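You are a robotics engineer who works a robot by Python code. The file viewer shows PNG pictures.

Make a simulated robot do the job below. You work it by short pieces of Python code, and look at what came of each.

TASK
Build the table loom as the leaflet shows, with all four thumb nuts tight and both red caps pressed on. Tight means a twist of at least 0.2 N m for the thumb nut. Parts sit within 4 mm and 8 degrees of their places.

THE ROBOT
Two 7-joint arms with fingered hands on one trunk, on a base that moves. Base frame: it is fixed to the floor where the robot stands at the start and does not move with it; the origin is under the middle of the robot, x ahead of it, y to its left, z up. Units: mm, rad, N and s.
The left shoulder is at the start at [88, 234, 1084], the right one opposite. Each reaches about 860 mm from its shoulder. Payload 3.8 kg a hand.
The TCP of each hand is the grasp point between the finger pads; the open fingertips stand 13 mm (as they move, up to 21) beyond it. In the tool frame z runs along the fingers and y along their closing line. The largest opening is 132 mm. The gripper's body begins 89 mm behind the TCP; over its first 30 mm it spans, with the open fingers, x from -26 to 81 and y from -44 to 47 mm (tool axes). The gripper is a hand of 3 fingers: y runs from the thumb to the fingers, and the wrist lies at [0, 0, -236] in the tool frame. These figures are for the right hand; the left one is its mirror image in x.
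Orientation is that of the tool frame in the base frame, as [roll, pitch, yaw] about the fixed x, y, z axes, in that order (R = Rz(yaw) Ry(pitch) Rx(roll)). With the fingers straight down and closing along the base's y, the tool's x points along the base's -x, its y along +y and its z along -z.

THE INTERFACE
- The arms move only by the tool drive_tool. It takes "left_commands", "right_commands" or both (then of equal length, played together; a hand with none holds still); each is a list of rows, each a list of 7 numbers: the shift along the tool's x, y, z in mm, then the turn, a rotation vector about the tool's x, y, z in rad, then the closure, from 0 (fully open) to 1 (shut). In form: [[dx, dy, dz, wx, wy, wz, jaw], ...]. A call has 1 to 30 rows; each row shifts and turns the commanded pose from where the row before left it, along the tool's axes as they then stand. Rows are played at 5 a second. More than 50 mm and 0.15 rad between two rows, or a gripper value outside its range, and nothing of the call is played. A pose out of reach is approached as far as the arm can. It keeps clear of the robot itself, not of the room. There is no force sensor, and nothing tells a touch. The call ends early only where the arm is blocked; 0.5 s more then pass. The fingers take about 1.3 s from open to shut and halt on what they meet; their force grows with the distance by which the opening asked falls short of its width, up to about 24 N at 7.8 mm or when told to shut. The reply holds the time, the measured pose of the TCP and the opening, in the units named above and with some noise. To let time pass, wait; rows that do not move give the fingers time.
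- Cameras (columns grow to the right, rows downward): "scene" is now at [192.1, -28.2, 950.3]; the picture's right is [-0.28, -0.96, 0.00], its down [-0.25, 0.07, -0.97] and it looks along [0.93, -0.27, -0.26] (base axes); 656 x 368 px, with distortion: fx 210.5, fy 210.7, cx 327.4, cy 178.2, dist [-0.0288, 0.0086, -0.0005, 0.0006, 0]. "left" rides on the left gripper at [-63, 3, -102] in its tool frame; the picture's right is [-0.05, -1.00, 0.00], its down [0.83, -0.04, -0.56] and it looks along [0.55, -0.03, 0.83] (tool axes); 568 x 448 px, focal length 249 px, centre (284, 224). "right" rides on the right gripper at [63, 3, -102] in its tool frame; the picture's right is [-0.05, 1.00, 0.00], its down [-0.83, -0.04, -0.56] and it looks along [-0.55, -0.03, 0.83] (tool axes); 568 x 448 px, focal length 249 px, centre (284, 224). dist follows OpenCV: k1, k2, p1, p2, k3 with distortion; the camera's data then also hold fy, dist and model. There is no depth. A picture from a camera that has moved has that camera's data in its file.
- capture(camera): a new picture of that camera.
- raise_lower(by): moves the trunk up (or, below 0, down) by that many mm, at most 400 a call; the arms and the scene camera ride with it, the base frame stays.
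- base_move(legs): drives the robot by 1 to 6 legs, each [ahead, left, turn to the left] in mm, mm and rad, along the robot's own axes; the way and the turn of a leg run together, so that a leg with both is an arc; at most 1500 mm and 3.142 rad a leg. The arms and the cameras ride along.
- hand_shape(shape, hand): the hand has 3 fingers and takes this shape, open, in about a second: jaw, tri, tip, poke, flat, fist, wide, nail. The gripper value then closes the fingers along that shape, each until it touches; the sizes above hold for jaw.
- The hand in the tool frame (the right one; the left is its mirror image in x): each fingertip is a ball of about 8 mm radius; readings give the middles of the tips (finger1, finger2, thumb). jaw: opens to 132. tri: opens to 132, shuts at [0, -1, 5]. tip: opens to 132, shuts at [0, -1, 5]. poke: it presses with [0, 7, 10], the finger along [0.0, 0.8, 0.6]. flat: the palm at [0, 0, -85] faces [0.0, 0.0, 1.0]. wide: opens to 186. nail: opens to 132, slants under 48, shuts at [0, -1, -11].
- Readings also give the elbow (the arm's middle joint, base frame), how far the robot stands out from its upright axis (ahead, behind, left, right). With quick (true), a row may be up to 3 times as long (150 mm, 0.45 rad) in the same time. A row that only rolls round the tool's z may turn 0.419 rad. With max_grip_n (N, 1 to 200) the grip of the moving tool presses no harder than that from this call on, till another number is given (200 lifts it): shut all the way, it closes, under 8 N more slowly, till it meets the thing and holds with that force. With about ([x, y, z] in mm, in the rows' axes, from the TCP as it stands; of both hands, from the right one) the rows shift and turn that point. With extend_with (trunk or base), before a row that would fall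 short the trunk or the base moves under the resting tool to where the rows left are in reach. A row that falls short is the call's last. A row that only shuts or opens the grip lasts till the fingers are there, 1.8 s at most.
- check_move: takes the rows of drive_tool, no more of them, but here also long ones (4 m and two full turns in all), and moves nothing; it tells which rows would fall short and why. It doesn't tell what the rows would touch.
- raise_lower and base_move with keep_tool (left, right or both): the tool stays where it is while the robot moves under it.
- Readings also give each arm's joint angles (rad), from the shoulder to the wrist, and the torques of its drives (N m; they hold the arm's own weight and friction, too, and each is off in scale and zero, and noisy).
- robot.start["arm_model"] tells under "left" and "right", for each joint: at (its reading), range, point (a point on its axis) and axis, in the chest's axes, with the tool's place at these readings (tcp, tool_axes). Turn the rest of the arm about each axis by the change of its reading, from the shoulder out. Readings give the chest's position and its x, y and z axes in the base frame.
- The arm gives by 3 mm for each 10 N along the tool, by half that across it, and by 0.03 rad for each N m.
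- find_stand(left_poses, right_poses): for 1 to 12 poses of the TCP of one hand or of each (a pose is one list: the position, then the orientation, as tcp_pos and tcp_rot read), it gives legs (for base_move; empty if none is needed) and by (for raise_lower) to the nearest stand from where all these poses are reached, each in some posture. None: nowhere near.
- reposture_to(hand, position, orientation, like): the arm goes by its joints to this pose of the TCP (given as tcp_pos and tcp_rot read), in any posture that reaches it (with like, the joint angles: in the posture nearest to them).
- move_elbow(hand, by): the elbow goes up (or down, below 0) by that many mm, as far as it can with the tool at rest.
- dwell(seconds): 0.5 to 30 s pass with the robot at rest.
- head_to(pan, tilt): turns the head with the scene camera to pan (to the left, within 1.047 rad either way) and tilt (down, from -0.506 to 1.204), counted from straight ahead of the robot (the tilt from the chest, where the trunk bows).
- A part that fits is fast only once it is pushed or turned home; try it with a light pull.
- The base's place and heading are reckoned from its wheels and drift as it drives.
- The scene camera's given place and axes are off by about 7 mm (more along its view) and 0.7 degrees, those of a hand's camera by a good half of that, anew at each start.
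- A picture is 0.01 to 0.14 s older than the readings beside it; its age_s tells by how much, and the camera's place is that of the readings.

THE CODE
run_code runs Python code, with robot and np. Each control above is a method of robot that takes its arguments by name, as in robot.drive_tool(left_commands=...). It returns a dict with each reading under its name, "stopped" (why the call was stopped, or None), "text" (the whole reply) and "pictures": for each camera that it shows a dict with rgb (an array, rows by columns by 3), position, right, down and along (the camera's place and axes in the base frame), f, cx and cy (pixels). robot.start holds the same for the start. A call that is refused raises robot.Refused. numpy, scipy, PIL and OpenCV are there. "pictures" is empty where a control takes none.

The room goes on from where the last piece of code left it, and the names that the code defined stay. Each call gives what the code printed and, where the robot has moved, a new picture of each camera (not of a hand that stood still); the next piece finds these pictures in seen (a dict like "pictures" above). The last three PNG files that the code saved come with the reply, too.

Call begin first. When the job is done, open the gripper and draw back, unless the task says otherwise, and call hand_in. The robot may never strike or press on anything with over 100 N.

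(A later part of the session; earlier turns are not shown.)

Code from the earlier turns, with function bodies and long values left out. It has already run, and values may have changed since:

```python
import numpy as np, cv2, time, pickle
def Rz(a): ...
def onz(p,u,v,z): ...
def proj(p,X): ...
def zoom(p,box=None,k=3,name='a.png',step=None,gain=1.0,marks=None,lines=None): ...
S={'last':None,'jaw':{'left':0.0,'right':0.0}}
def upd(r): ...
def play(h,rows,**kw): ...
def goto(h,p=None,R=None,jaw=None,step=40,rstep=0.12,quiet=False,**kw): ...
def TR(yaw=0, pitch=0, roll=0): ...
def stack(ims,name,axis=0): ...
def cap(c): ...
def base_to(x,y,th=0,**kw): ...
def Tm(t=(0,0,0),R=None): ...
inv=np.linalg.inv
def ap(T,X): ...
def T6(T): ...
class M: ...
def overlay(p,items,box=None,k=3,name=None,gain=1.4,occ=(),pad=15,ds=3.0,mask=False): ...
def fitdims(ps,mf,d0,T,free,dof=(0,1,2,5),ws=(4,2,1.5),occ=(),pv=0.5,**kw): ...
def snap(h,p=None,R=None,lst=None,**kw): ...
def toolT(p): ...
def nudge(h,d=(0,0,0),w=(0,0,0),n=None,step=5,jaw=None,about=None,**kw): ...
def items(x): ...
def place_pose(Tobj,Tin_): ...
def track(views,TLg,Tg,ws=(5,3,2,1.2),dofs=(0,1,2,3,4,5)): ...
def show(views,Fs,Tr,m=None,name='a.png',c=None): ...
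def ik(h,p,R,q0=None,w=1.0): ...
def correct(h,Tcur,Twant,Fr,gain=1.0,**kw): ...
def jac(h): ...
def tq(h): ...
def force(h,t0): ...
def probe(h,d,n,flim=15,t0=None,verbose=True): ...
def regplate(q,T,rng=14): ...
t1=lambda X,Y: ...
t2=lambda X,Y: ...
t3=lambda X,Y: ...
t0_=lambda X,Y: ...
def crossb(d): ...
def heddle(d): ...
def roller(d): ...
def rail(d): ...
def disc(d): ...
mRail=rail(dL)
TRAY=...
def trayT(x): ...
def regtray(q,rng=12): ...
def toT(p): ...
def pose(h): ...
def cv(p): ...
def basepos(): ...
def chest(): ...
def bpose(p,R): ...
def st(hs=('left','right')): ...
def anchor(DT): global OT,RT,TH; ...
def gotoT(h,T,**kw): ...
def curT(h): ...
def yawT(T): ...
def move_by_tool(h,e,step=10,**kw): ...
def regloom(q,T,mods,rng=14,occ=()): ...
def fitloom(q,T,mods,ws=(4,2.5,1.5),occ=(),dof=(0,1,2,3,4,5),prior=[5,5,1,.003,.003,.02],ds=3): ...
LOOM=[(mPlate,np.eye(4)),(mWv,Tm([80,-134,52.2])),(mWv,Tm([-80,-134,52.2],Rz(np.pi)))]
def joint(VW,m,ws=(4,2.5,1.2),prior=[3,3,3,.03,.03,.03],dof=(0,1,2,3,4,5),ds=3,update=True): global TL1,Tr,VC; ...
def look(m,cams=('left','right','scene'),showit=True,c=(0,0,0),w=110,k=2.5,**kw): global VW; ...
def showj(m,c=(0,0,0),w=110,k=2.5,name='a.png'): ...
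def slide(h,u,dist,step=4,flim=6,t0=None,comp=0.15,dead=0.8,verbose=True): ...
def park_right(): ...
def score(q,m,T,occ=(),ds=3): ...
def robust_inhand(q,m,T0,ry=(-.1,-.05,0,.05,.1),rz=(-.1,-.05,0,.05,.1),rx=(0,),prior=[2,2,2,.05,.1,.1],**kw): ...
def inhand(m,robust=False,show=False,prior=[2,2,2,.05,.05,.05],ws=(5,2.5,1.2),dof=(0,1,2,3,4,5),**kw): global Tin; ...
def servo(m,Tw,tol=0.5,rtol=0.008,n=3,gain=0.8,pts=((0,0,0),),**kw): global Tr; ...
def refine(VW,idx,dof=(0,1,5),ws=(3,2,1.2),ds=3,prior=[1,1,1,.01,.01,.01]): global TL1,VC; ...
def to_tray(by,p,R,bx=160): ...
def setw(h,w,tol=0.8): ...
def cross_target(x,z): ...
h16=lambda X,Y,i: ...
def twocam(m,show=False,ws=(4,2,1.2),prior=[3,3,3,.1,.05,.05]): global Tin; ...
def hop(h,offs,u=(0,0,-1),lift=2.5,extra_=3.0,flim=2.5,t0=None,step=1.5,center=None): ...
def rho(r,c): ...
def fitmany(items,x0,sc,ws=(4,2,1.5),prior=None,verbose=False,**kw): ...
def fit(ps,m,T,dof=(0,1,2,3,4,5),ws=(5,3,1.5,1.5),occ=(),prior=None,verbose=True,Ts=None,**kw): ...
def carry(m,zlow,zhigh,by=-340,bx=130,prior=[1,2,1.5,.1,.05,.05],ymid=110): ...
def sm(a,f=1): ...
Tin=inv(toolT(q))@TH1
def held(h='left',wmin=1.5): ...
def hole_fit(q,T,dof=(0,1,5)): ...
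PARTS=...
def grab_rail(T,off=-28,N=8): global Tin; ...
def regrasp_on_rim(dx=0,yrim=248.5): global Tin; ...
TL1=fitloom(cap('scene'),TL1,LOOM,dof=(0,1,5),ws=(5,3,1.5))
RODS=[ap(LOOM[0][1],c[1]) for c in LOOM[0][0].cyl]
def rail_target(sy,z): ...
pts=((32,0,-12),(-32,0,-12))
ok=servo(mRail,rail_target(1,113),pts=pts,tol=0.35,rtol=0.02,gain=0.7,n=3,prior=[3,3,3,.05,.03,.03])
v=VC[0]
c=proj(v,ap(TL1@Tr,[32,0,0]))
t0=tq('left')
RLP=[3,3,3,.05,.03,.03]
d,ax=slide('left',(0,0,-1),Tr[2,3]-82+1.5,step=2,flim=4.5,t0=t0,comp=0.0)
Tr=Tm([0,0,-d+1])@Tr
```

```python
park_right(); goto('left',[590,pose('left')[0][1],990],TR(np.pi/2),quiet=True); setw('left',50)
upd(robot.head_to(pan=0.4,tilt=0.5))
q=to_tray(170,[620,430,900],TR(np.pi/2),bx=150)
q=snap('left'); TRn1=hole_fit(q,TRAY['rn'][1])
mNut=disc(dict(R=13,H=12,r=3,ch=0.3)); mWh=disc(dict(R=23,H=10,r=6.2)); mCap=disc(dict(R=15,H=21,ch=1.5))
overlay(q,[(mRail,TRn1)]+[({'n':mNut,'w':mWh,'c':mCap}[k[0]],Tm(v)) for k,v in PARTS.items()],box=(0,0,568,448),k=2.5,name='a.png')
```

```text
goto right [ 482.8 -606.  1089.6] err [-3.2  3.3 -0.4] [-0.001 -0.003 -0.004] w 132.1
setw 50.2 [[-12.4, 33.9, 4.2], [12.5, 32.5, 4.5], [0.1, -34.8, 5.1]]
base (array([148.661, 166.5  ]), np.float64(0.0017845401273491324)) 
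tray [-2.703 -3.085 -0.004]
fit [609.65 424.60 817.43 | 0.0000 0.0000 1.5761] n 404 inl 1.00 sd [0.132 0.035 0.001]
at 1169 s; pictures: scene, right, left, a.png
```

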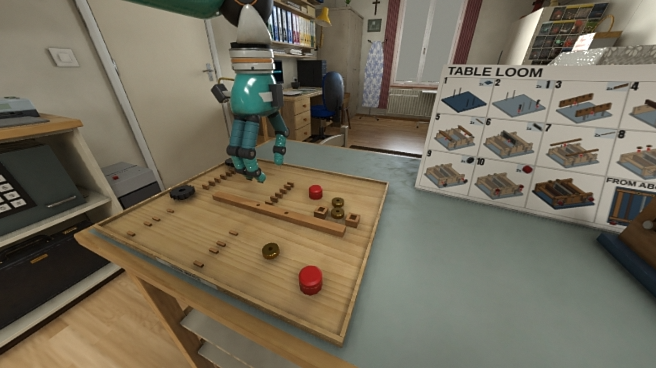

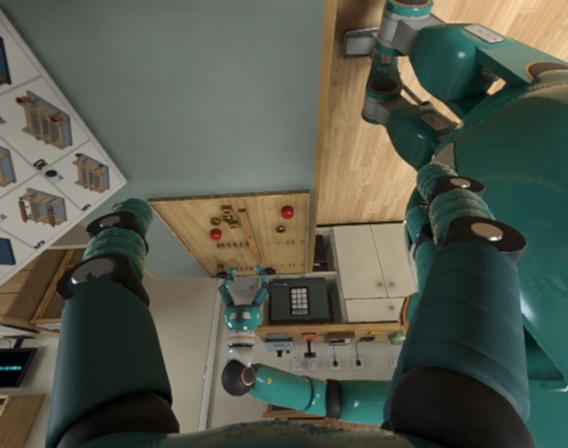

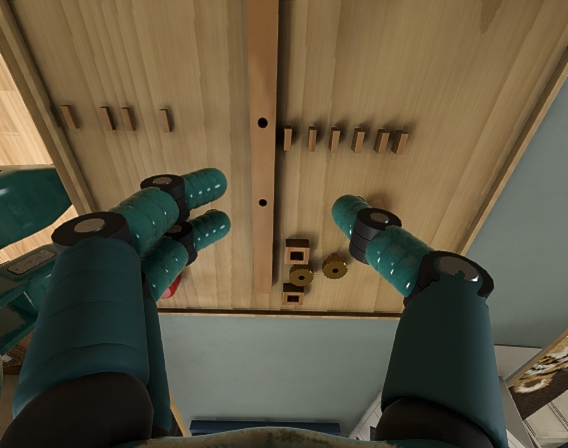

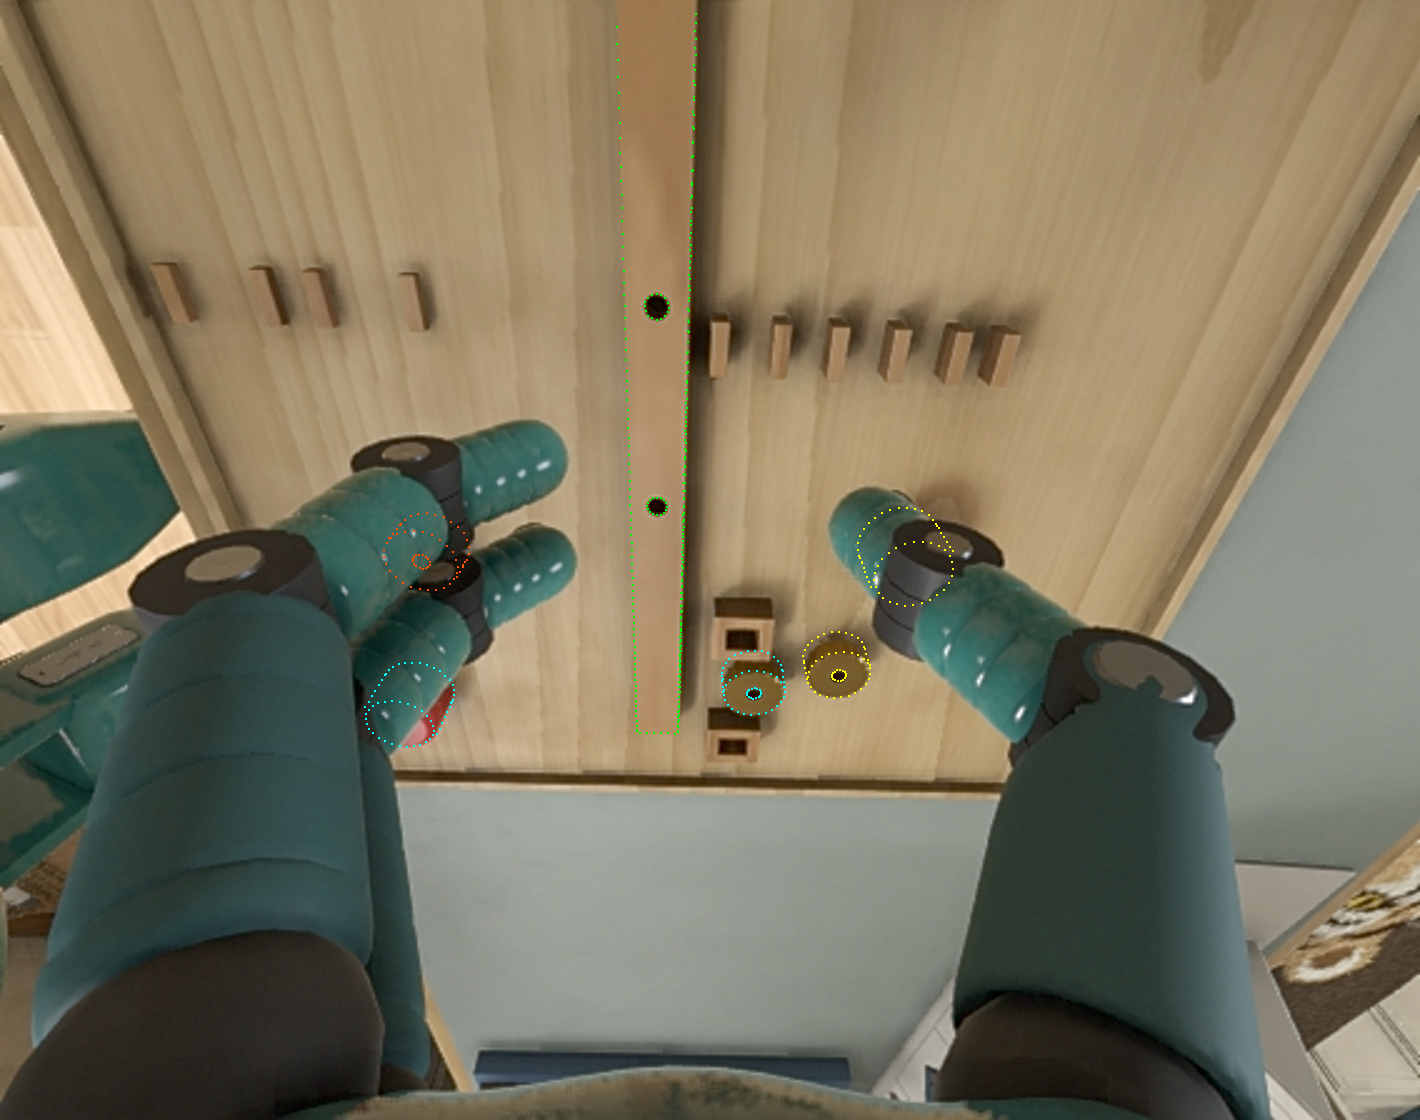

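```python
print(onz(q,600/2.5,784/2.5,813.4),onz(q,600/2.5,790/2.5,813.4))
yr=onz(q,600/2.5,786/2.5,813.4)[1]
q=grab_rail(TRn1,off=-33)
```

```text
[583.076 237.218 813.4  ] [582.865 232.626 813.4  ]
(array([ 1.25,  0.99, -1.35,  1.68, -1.74,  1.29,  0.96]), 0.0)
setw 26.3 [[-11.5, 21.0, 5.5], [12.0, 21.9, 5.6], [0.3, -21.3, 3.8]]
goto left [610.5 391.4 839.1] err [ 0.7 -0.2 -0.3] [ 0.002 -0.004 -0.003] w 25.8
fit [609.95 425.56 817.43 | 0.0000 0.0000 1.5762] n 224 inl 0.99 sd [0.098 0.035 0.001]
[-0.44 0.62 -0.40 | -0.0036 0.0003 -0.0038]
slide 1:0.8[0.3, -0.2, 0.0] 2:-0.3[0.6, -0.3, 0.0] 3:1.3[0.6, 0.0, 0.0] 4:0.6[0.0, -0.4, 0.0] 5:0.6[0.2, -0.3, 0.0] 6:2.4[1.1, -0.3, 0.0] 7:7.0[0.3, 0.2, 0.0] moved [ 1.1  0.7 -4.3]
fit [610.43 425.34 817.43 | 0.0000 0.0000 1.5769] n 223 inl 0.96 sd [0.091 0.03  0.001]
[0.63 0.58 1.23 | 0.0022 -0.0038 0.0048] [815.158 815.148 816.81 ]
grip left 1.0 w 13.2 [[-12.5, 15.1, 6.1], [12.0, 15.0, 5.5], [-0.7, -17.7, 4.7]] 
[ 2.4 -0.5  3.5  0.1  0.  -0. ]
fit [610.71 426.05 817.43 | 0.0000 0.0000 1.5831] n 199 inl 0.95 sd [0.092 0.027 0.001]
t 1182.1 inhand [-33.46 -1.37 2.72 | 0.0263 0.0116 -0.0014] [0.5 0.7 0.4] 16.0 [[-11.7, 14.0, 5.1], [11.9, 15.1, 4.8], [0.2, -16.9, 4.5]]
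at 1182 s; pictures: scene, left, b.png
```

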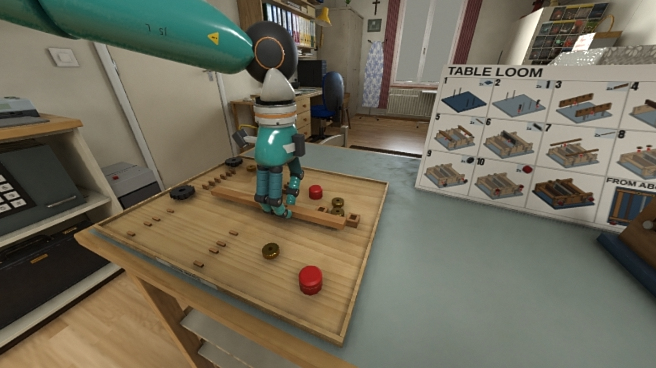

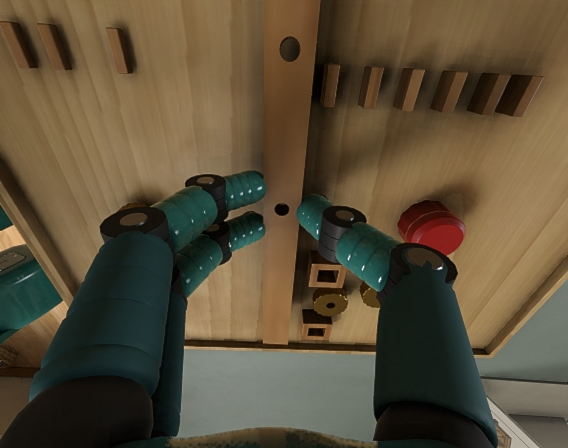

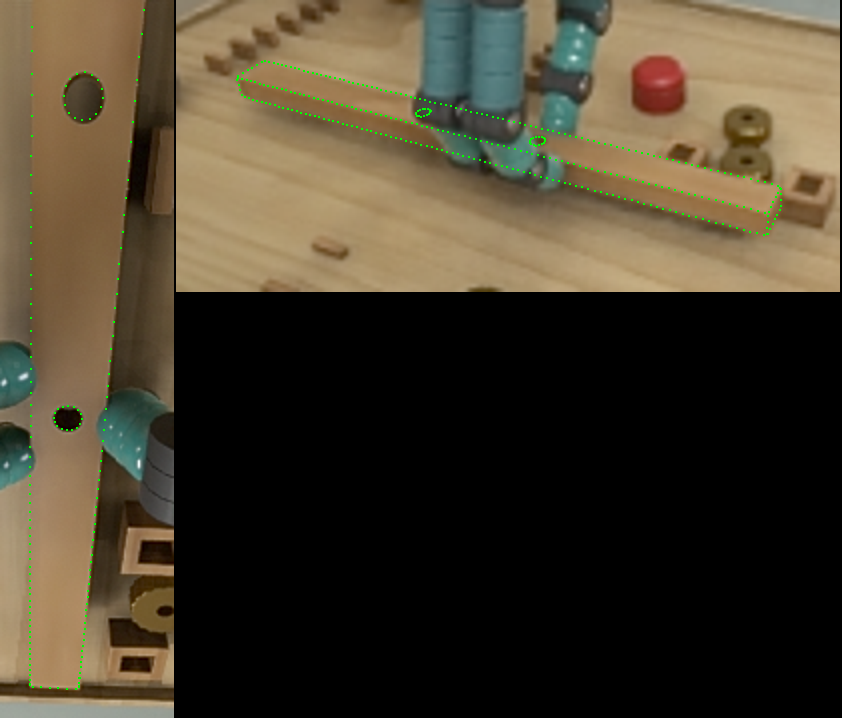

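```python
TRAY.pop('rn')
nudge('left',(-32,0,0),step=8); held()
q=regrasp_on_rim(0,yrim=238)
```

```text
[577.77 298.69 836.17 | -0.0286 -0.0057 1.5832]
bottom at rim 823.9966738844461
slide 2:1.7[-0.2, 0.8, 0.0] 4:1.0[-0.1, 0.5, 0.0] 6:1.3[-0.3, 0.7, 0.0] 8:1.2[0.1, 0.6, 0.0] 10:2.2[-0.5, 0.6, 0.0] 12:1.3[0.1, 0.7, 0.0] moved [  0.4   1.2 -10.4]
slide 1:2.3[-0.2, 0.6, 0.0] 2:2.1[-0.3, 0.8, 0.0] 4:0.7[0.0, 0.5, 0.0] 5:2.0[-0.1, 0.8, 0.0] moved [ 0.9 -1.4 -4.2]
[[556.412 277.284 817.194]
 [557.752 253.21  818.013]
 [598.332 265.623 818.131]]
grip left 1.0 w 13.6 [[-12.6, 15.9, 4.2], [12.0, 15.2, 5.0], [0.0, -14.7, 4.3]] 
[ 0.1  0.6  1.  -0.1 -0.  -0. ]
t 1196.3 inhand [-33.65 0.21 -0.58 | 0.0227 0.0263 -0.0019] [1.3 0.8 0.2] 13.7 [[-12.6, 15.9, 4.2], [12.0, 15.2, 5.0], [0.0, -14.7, 4.3]]
at 1196 s; pictures: scene, left, b.png
```

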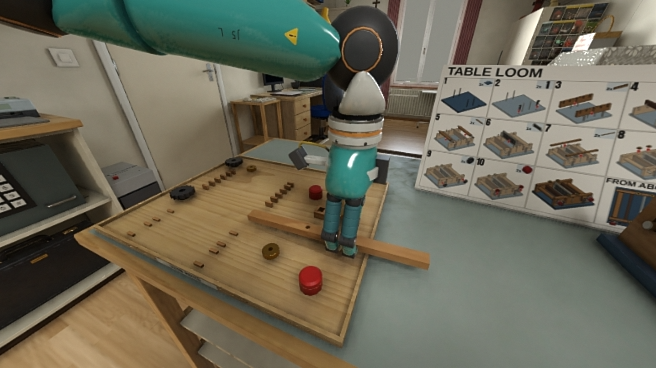

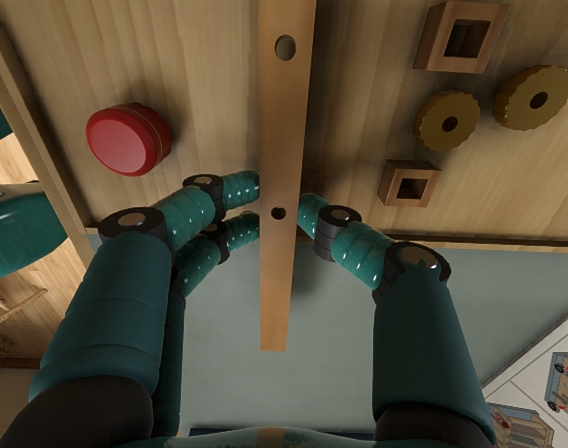

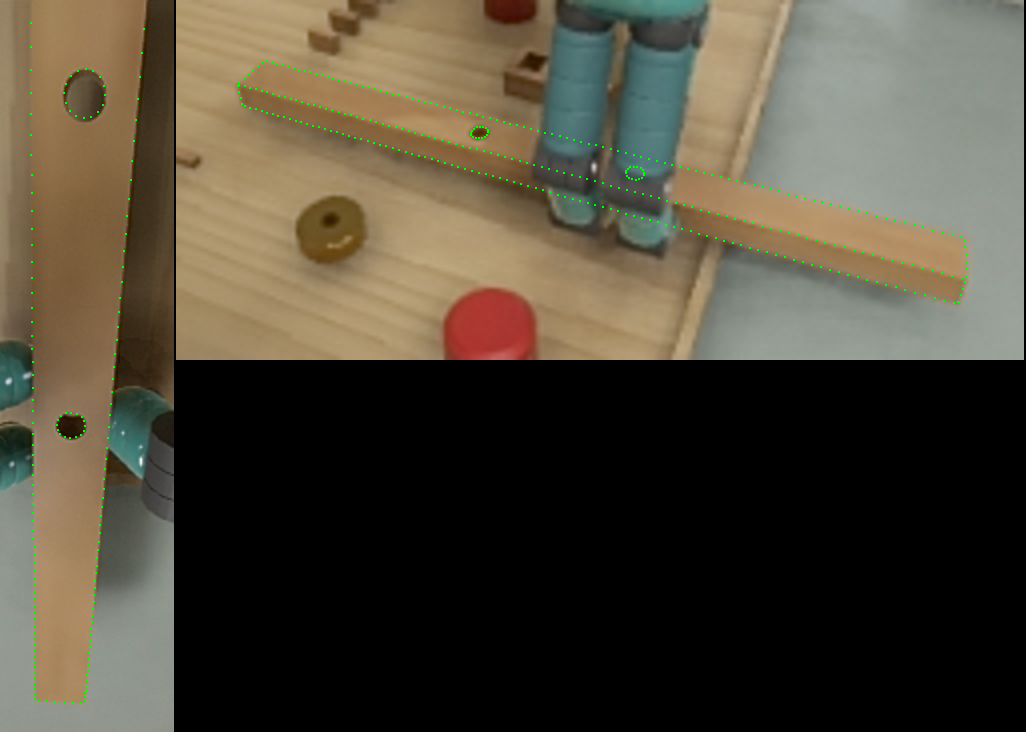

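```python
nudge('left',(0,0,35),step=10); held()
goto('left',[582,380,880],TR(np.pi/2),step=20,quiet=True); held()
goto('left',[582,380,880],TR(0),step=20,rstep=0.08,quiet=True); held()
p=pose('left')[0]; b=basepos()[0]; base_to(140,b[1]-(p[1]-60)); held()
p=pose('left')[0]; nudge('left',(0,0,950-p[2]),step=15); held()
p=pose('left')[0]; b=basepos()[0]; base_to(135,-490); held()
upd(robot.head_to(pan=0.35,tilt=0.45))
p=pose('left')[0]; nudge('left',(578-p[0],-366-p[1],0),step=12); held()
goto('right',[600,-560,960],TR(np.pi/2,0,0.6),quiet=True,step=30)
q=twocam(mRail,prior=[2,2,2,.08,.05,.05]); st()
TL1=Tm([614,-257,817.4],Rz(-0.019))
TL1=regloom(cap('scene'),TL1,LOOM,occ=[(mRail,toolT(q)@Tin)],rng=12)
Tr=inv(TL1)@curT('left')@Tin
look(mRail,c=(0,0,-20),w=100,prior=RLP)
```

```text
base (array([ 136.981, -158.161]), np.float64(0.004306499172309852)) 
base (array([ 136.705, -482.45 ]), np.float64(-0.006693500827690102)) 
t 1219.3 inhand [-33.65 -0.73 -1.02 | -0.0057 0.0233 0.0075] [ 0.6 -0.2  0.2] 13.5 [[-12.1, 15.6, 4.7], [12.0, 15.2, 5.0], [0.0, -15.5, 3.8]]
left [ 578.3 -365.5  950. ] x [-1.     0.006 -0.003] z [ 0.003  0.004 -1.   ] w 13.5 jaw q [1.518, 0.89, -1.279, 1.794, -1.564, 1.517, -0.358] elb [ 445.  -97. 1203.]
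right [ 599.5 -561.2  963.2] x [-0.001 -0.826 -0.563] z [ 0.004  0.563 -0.826] w 132.1 jaw q [0.974, 0.763, -0.572, 1.735, 1.518, -1.48, -2.208] elb [ 399. -895. 1056.]
t 1219.3 base [ 136.7 -482. ] -0.007 trunk [-482.0, 0.0]
  loom scene [617.20 -252.92 817.40 | 0.0000 0.0000 -0.0145]
part [-4.45 -113.95 134.23 | 0.0156 0.0228 0.0012] sd [0.127 0.081 0.088 0.007 0.001 0.001]
loom [618.21 -252.74 817.40 | 0.0000 0.0000 -0.0156] cams [[-0.0, 0.0, 0.7], [-0.1, -0.1, 0.1], [0.9, 0.5, 0.5]]
at 1220 s; pictures: scene, right, left, a.png
```

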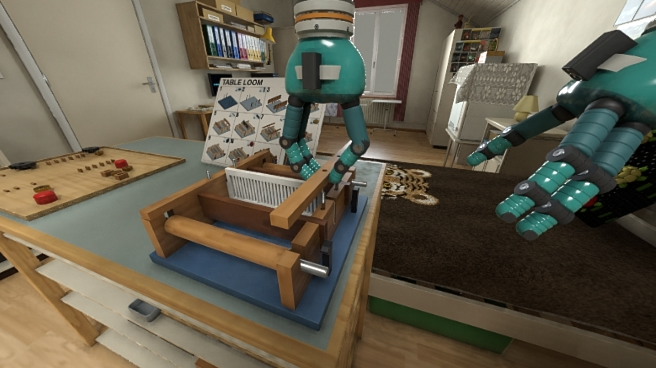

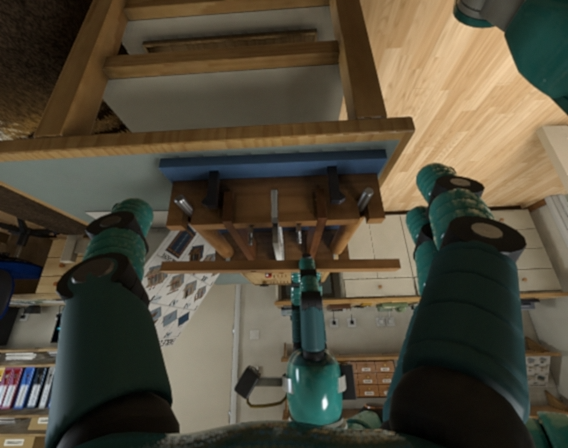

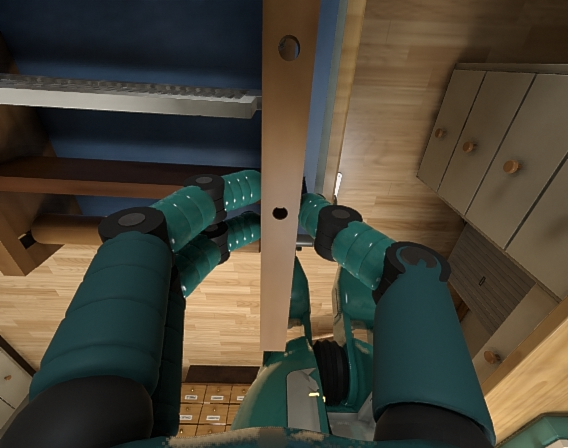

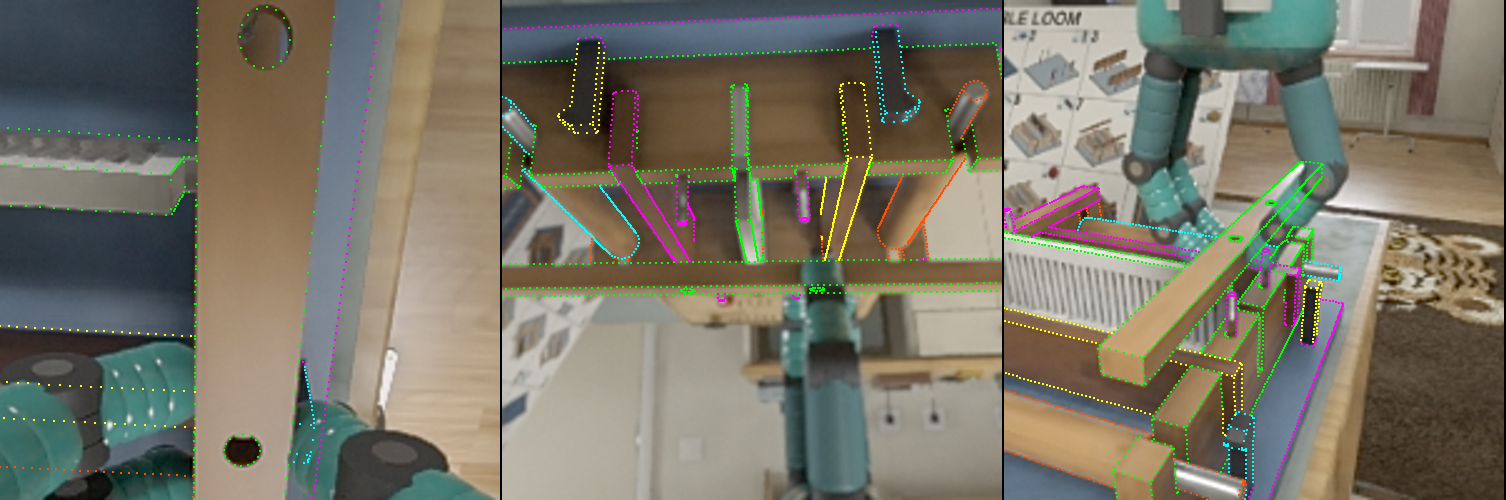

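```python
ok=servo(mRail,rail_target(-1,118),pts=pts,tol=0.4,gain=0.95,n=1,prior=RLP)
ok=servo(mRail,rail_target(-1,113),pts=pts,tol=0.5,rtol=0.02,gain=0.7,n=2,prior=RLP); print(ok)
showj(mRail,c=(0,0,-20),w=100)
v=VC[0]; c=proj(v,ap(TL1@Tr,[32,0,0])); zoom(v,np.r_[c-25,c+25],12,'b.png',gain=1.6)
```

```text
part [0.05 -109.63 117.78 | -0.0073 0.0176 0.0103] sd [0.122 0.085 0.088 0.007 0.001 0.001]
loom [617.92 -252.06 817.40 | 0.0000 0.0000 -0.0152] cams [[0.0, -0.1, 0.6], [-0.1, 0.1, 0.0], [0.6, 1.0, 0.5]]
  servo err [[-0.17, 0.61, -0.78], [-0.15, -0.04, 0.34]] [-0.007  0.018  0.01 ]
part [0.22 -110.02 114.27 | -0.0074 0.0036 0.0041] sd [0.119 0.088 0.09  0.007 0.001 0.001]
loom [618.23 -252.43 817.40 | 0.0000 0.0000 -0.0158] cams [[-0.1, -0.0, 0.3], [-0.0, -0.1, 0.2], [0.8, 0.7, 0.5]]
  servo err [[0.17, 0.02, 1.15], [0.17, -0.24, 1.38]] [-0.007  0.004  0.004]
True
at 1223 s; pictures: scene, left, a.png, b.png
```

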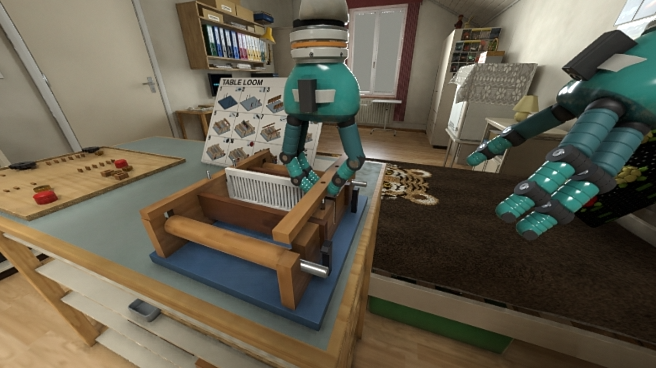

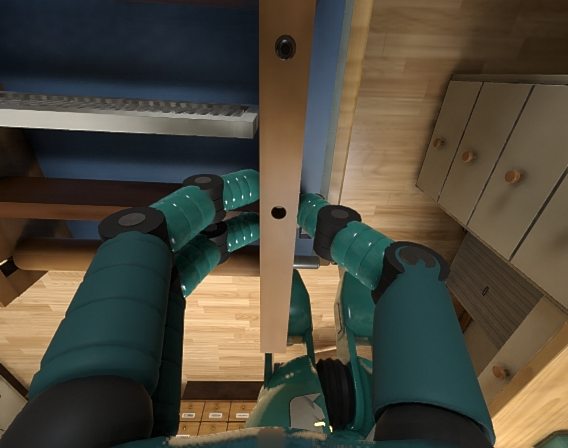

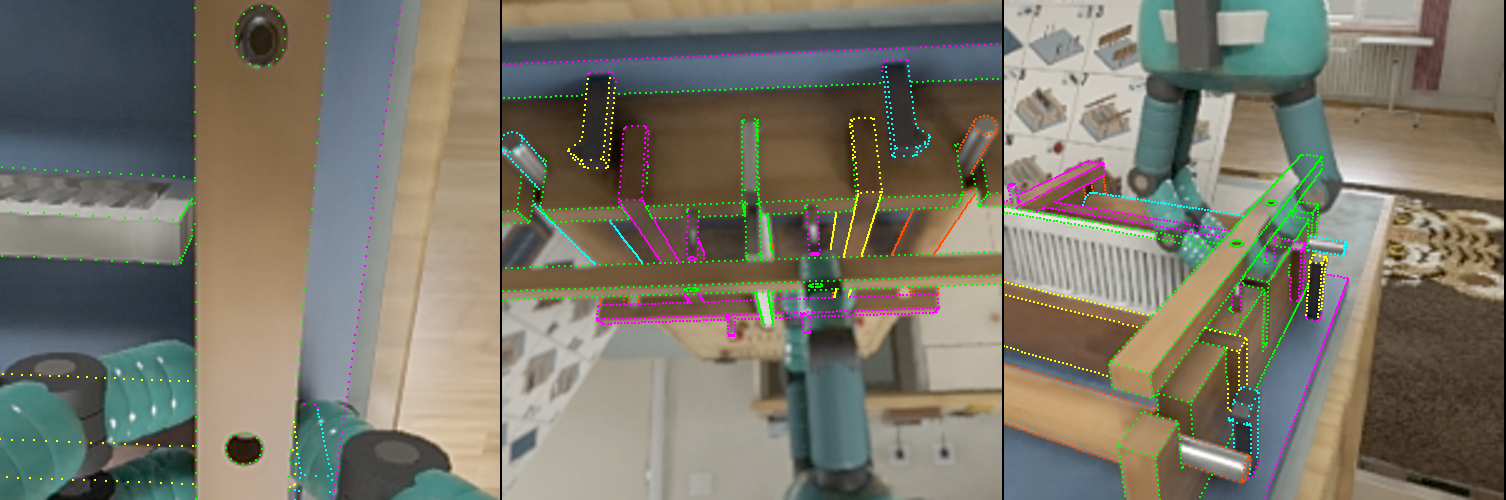

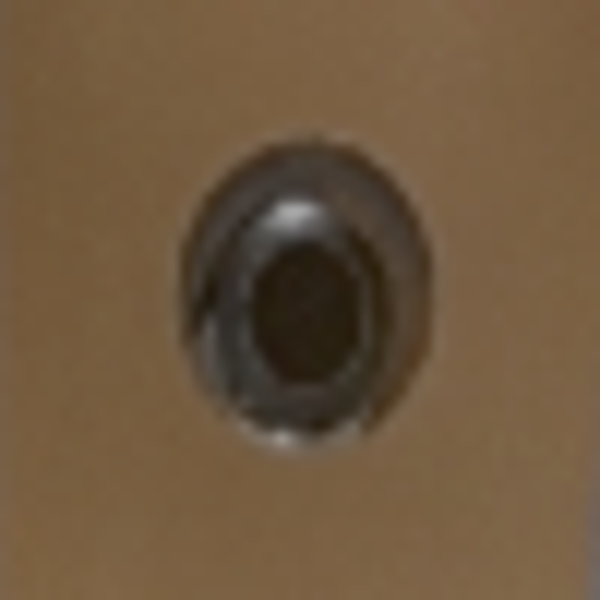

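```python
t0=tq('left')
d,ax=slide('left',(0,0,-1),12,step=1.5,flim=3.5,t0=t0,comp=0.0)
Tr=Tm([0,0,-d+0.5])@Tr
look(mRail,c=(0,0,-20),w=100,prior=RLP)
if ax<3.5 and Tr[2,3]<104.5 and abs(T6(Tr)[4])<0.02:
    d,ax=slide('left',(0,0,-1),Tr[2,3]-82+1.2,step=2,flim=4.5,t0=t0,comp=0.0)
    Tr=Tm([0,0,-d+1])@Tr
    look(mRail,c=(0,0,-20),w=100,prior=RLP)
    if abs(Tr[2,3]-82.2)<1.2:
        nudge('left',(0,0,0.7),n=1)
        play('left',[[0,0,0,0,0,0,1-28/132.]]*3); print(S['last']['left_gripper_width'])
        nudge('left',(0,0,30),step=6); nudge('left',(0,0,50),step=15)
        look(mRail,c=(0,0,-20),w=100,prior=RLP); LOOM.append((mRail,Tr.copy()))
```

```text
slide 2:2.3[-0.9, 0.3, 0.0] 3:1.3[-0.6, 0.2, 0.0] 4:1.4[-0.5, 0.3, 0.0] 6:1.1[-0.5, 0.3, 0.0] 8:1.2[-0.5, 0.2, 0.0] 9:2.3[-0.6, 0.5, 0.0] 10:1.3[-0.5, 0.3, 0.0] 12:1.3[-0.0, 0.2, 0.0] moved [ -0.4  -0.7 -11.5]
part [-0.11 -110.36 101.79 | -0.0061 0.0015 0.0006] sd [0.099 0.078 0.092 0.007 0.001 0.001]
loom [617.96 -253.01 817.40 | 0.0000 0.0000 -0.0152] cams [[-0.0, 0.2, 0.5], [-0.0, -0.3, 0.3], [0.6, -0.1, 0.2]]
slide 2:1.6[-0.6, 0.5, 0.0] 4:2.1[0.1, 0.3, 0.0] 6:1.5[-0.2, 0.4, 0.0] 8:3.3[-0.5, 0.4, 0.0] 10:2.1[0.5, 0.3, 0.0] 12:2.2[1.2, 0.2, 0.0] 14:0.9[2.2, 0.3, 0.0] 16:1.5[0.7, 0.4, 0.0] 18:2.4[2.5, 1.0, 0.0] 20:1.0[1.5, 0.6, 0.0] 21:6.5[1.9, 0.3, 0.0] moved [  0.3   0.4 -20.3]
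part [0.08 -110.48 82.48 | 0.0099 0.0002 0.0001] sd [0.151 0.067 0.104 0.008 0.001 0.001]
loom [618.25 -252.49 817.40 | 0.0000 0.0000 -0.0145] cams [[-0.1, -0.2, 0.8], [-0.0, 0.3, 0.1], [0.9, 0.3, 0.3]]
26.5
part [0.27 -110.56 82.25 | 0.0368 0.0009 0.0006] sd [0.173 0.075 0.107 0.005 0.001 0.001]
loom [618.26 -252.90 817.40 | 0.0000 0.0000 -0.0163] cams [[-0.1, -0.2, 0.2], [0.1, 0.2, 0.1], [0.7, 0.4, 0.3]]
at 1239 s; pictures: scene, left, a.png
```

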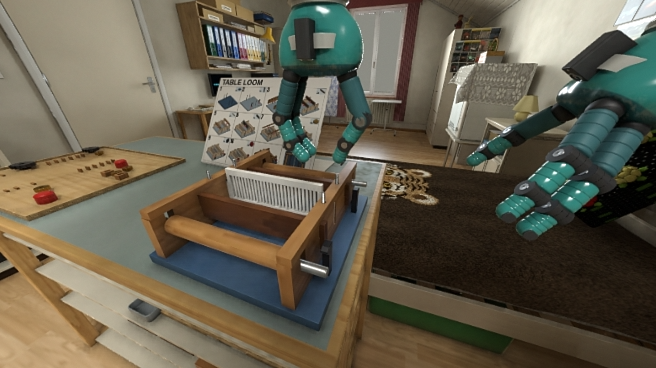

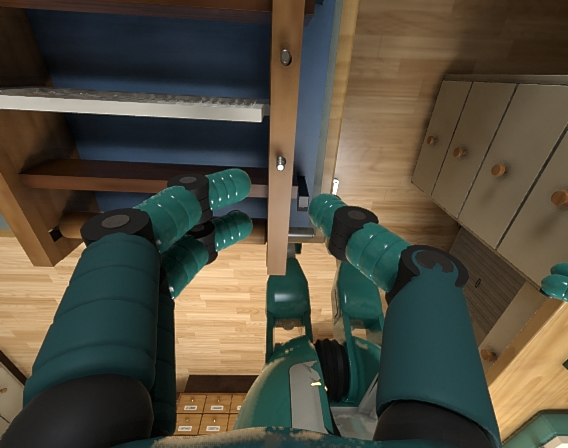

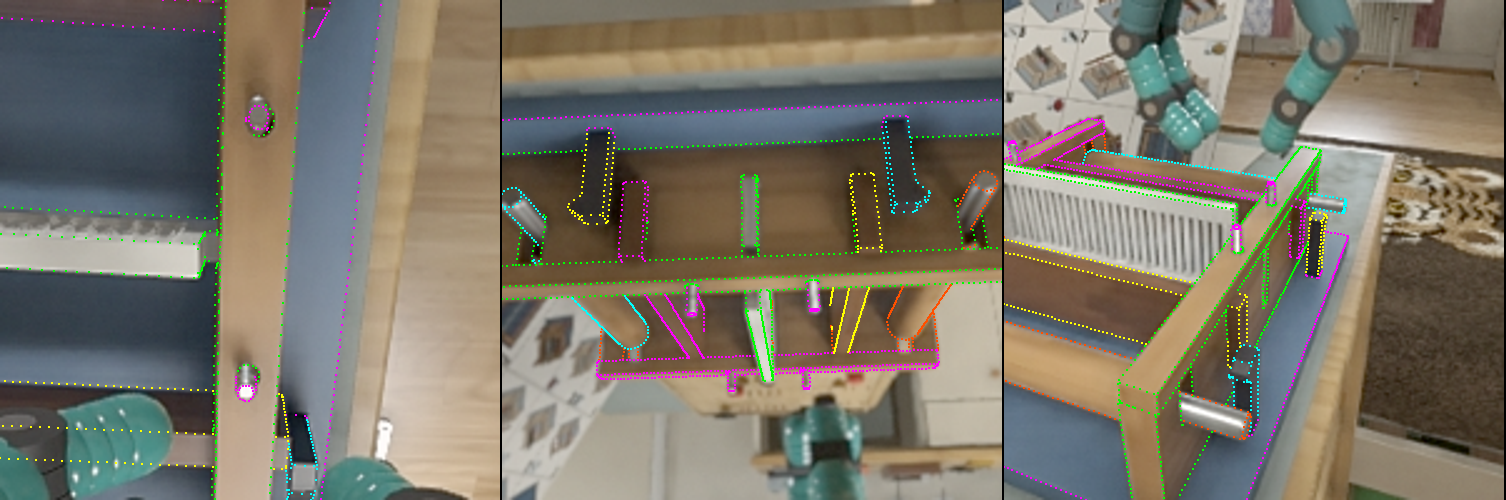

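```python
LOOM[-1]=(mRail,Tm([0.2,-110.4,82.1])); LOOM[-2]=(mRail,Tm([0.6,110.2,82.0],Rz(0.003)))
v=VC[1]; a=proj(v,ap(TL1,[150,-119,100])); b=proj(v,ap(TL1,[-150,-119,30])); i1=zoom(v,(min(a[0],b[0])-10,min(a[1],b[1])-10,max(a[0],b[0])+10,max(a[1],b[1])+10),5,None,gain=1.8)
v=VC[2]; c=proj(v,ap(TL1,[-110,-110,70])); i2=zoom(v,np.r_[c-[60,50],c+[60,40]],6,None,gain=1.5)
v=VC[0]; c=proj(v,ap(TL1,[32,-110,90])); i3=zoom(v,np.r_[c-30,c+30],9,None,gain=1.6)
stack([i1,stack([i2,i3],None,1)],'a.png')
park_right(); goto('left',[560,pose('left')[0][1]+120,1000],TR(np.pi/2),quiet=True); setw('left',70)
upd(robot.head_to(pan=0.4,tilt=0.5))
TRAY.clear(); TRAY.update({k:({'n':mNut,'w':mWh,'c':mCap}[k[0]],Tm(v)) for k,v in PARTS.items()})
base_to(140,150); q=snap('left',[590,380,900],TR(np.pi/2))
overlay(q,list(TRAY.values()),box=(0,0,568,448),k=2,name='b.png')
```

```text
setw 69.2 [[-11.6, 41.9, 5.2], [12.0, 43.0, 5.5], [0.3, -43.9, 4.2]]
base (array([130.442, 153.319]), np.float64(0.004306499172309852))
at 1254 s; pictures: scene, right, left, a.png, b.png
```

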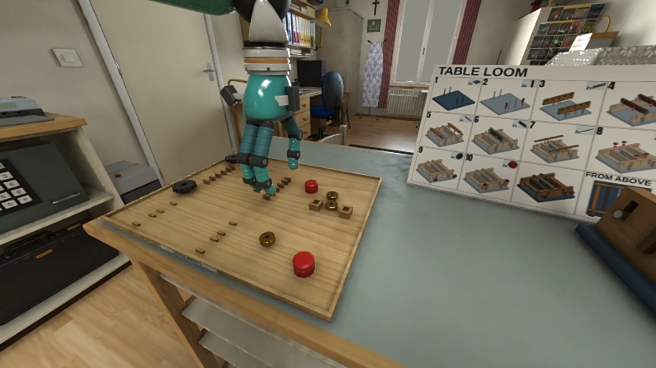

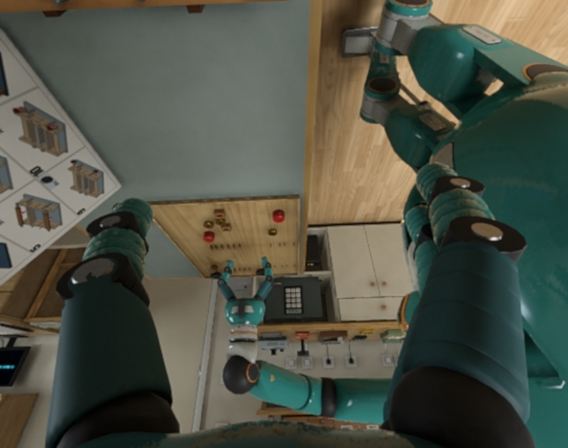

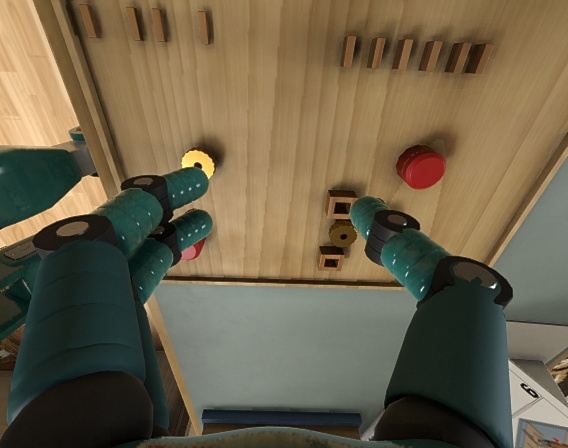

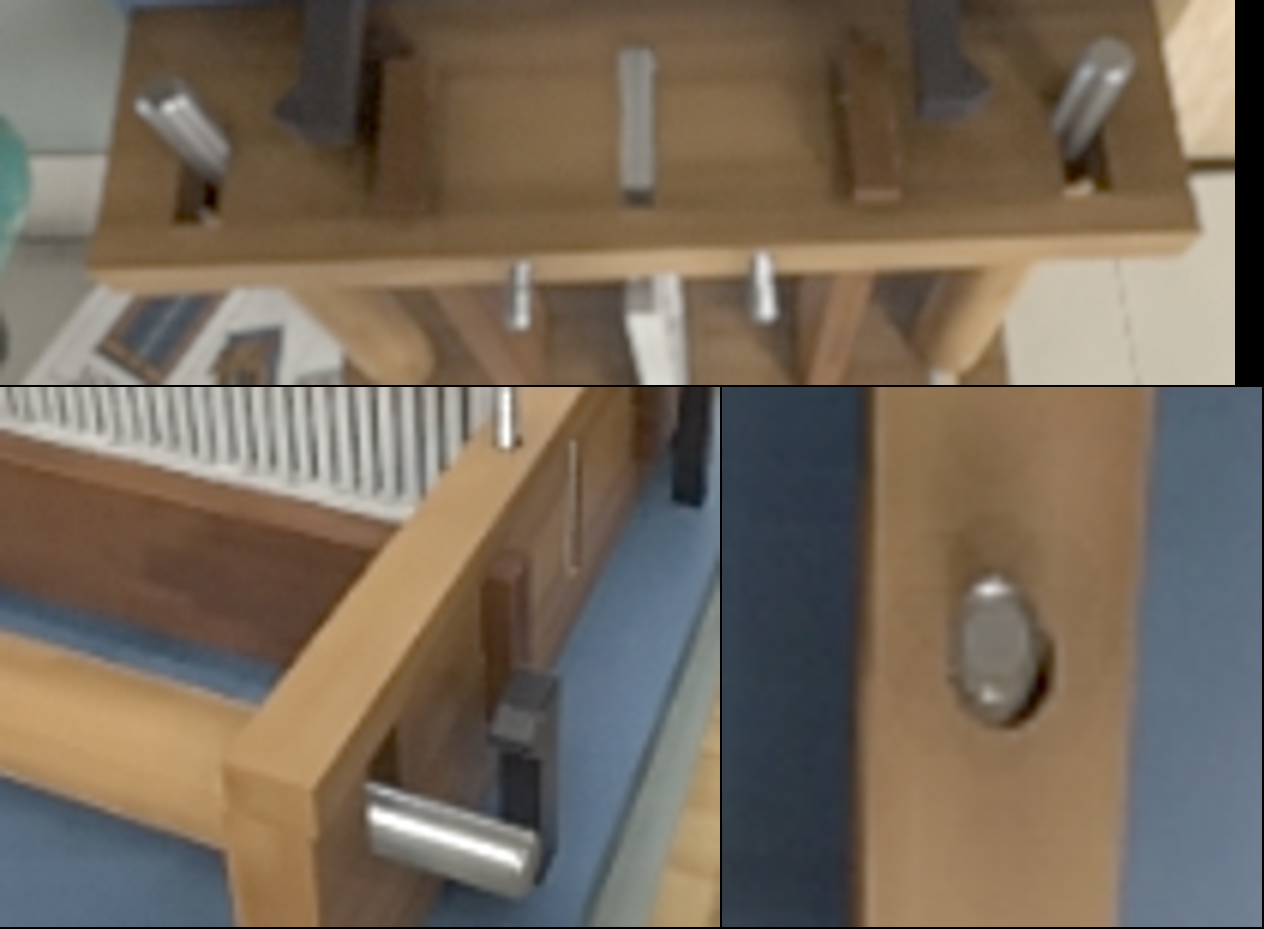

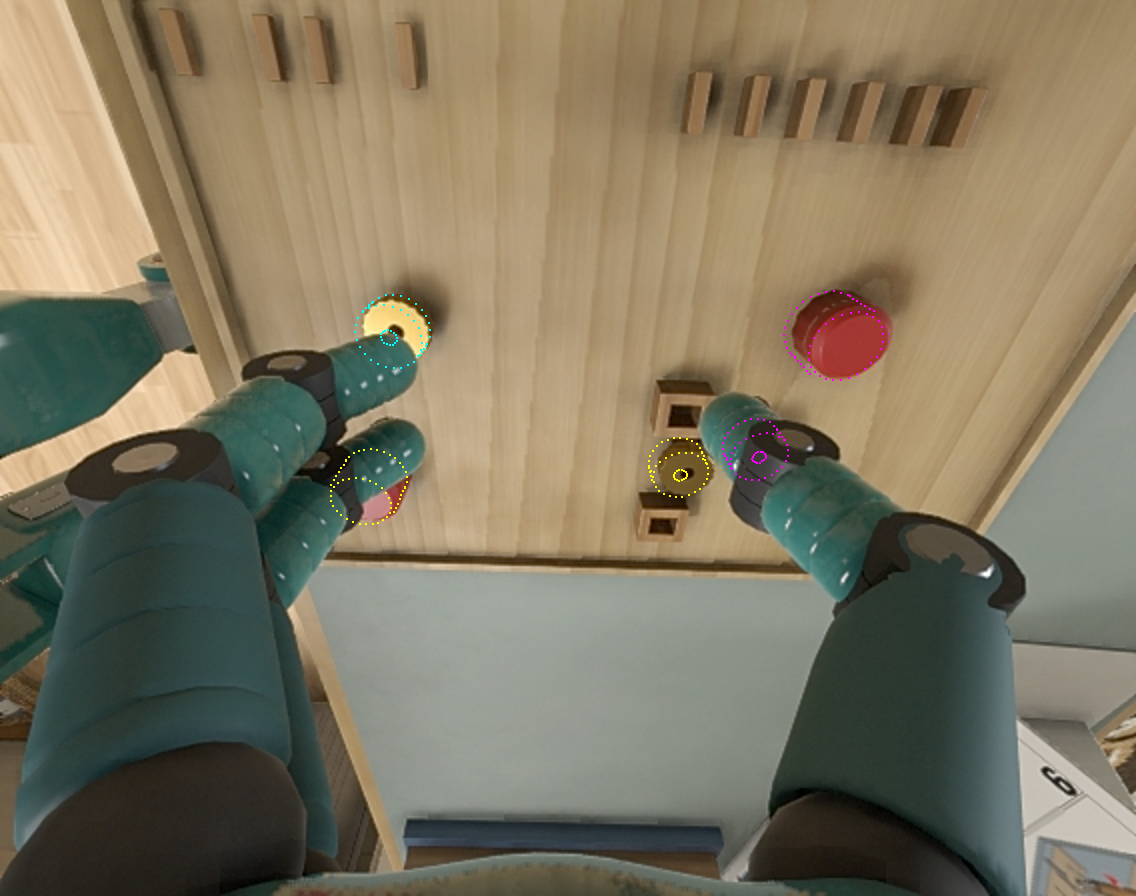

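```python
n4=PARTS['n4']+[2.5,2,0]; V=[]
setw('left',100)
snap('left',[n4[0],n4[1]-10,850],TR(np.pi/2),V)
snap('left',[n4[0],n4[1]+35,845],TR(np.pi/2),V)
snap('left',[n4[0]+25,n4[1]-35,865],TR(np.pi/2),V)
snap('left',[n4[0]+5,n4[1]+55,850],TR(np.pi/2,0,-0.45),V)
dN=dict(R=12.8,H=12,r=3,ch=0.0)
Tn=Tm(n4); Tn=fit(V,disc(dN),Tn,dof=(0,1,2),prior=[4,4,3,1,1,1],ws=(8,5,3,2),ds=1)
dN,Tn,Vc=fitdims(V,disc,dN,Tn,['R','H','r'],dof=(0,1,2),ws=(4,2.5,1.5),ds=1,pv=0.3)
stack([overlay(v,[(disc(dN),Tn)],k=6,ds=1.5,pad=8) for v in Vc],'a.png',1)
stack([zoom(v,np.r_[proj(v,Tn[:3,3]-[0,0,5])-32,proj(v,Tn[:3,3]-[0,0,5])+32],6,None,gain=1.4) for v in Vc],'b.png',1)
```

```text
setw 102.1 [[-11.5, 59.6, 6.0], [12.6, 57.6, 5.3], [0.6, -59.7, 4.3]]
fit [529.15 368.12 816.24 | 0.0000 0.0000 0.0000] n 627 inl 0.47 sd [0.045 0.062 0.101]
{'R': 12.11, 'H': 13.77, 'r': 3.08} [529.00 370.17 820.46 | 0.0000 0.0000 0.0000] med 0.35
at 1263 s; pictures: scene, left, a.png, b.png
```

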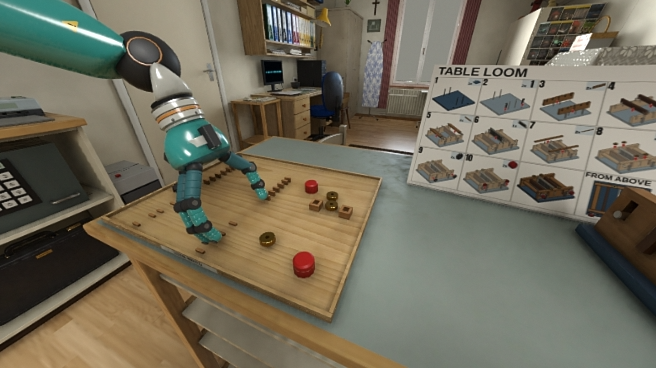

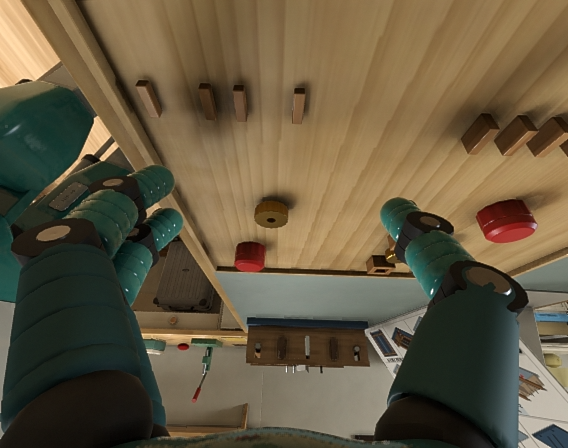

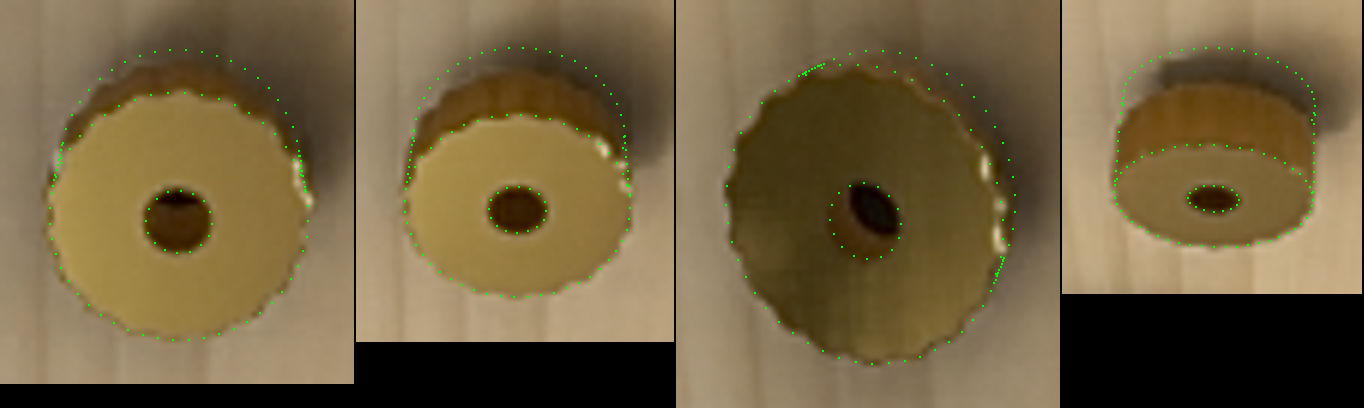

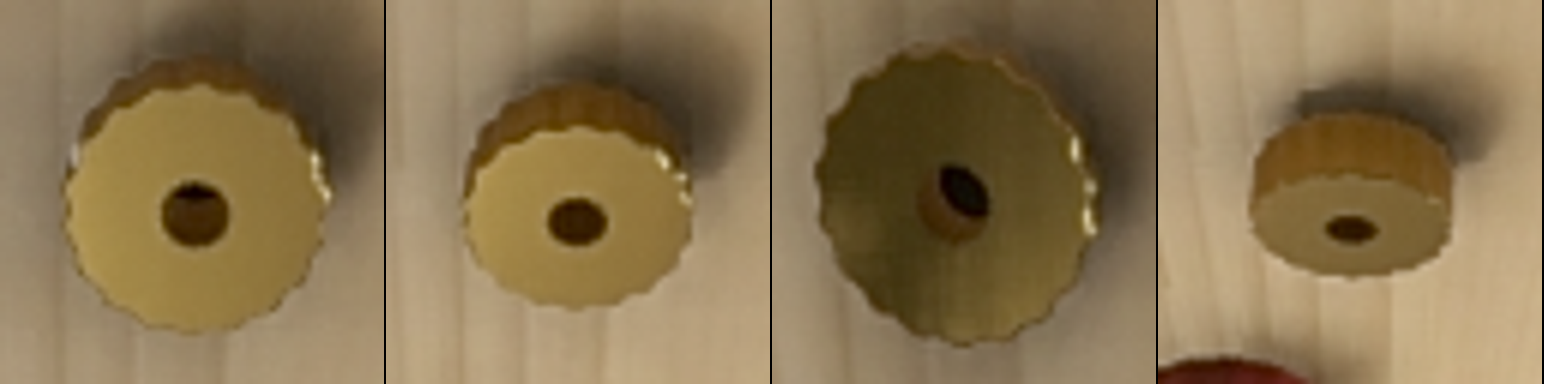

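```python
snap('left',[n4[0]+2,n4[1]+75,835],TR(np.pi/2,0,-0.75),V)
dN=dict(R=12.1,H=9,r=3.1,ch=0.0)
dN,Tn,Vc=fitdims(V,disc,dN,Tn,['R','H','r'],dof=(0,1,2),ws=(2.5,1.5,1.2),ds=1,pv=0.3)
stack([overlay(v,[(disc(dN),Tn)],k=6,ds=1.5,pad=8) for v in Vc],'a.png',1)
v=Vc[-1]; s=cap('scene'); stack([zoom(v,np.r_[proj(v,Tn[:3,3]-[0,0,5])-30,proj(v,Tn[:3,3]-[0,0,5])+30],10,None,gain=1.8),zoom(s,np.r_[proj(s,Tn[:3,3]-[0,0,5])-20,proj(s,Tn[:3,3]-[0,0,5])+20],15,None,gain=1.8)],'b.png',1)
```

```text
{'R': 12.41, 'H': 8.57, 'r': 3.2} [528.81 368.47 817.84 | 0.0000 0.0000 0.0000] med 0.25
at 1265 s; pictures: scene, left, a.png, b.png
```

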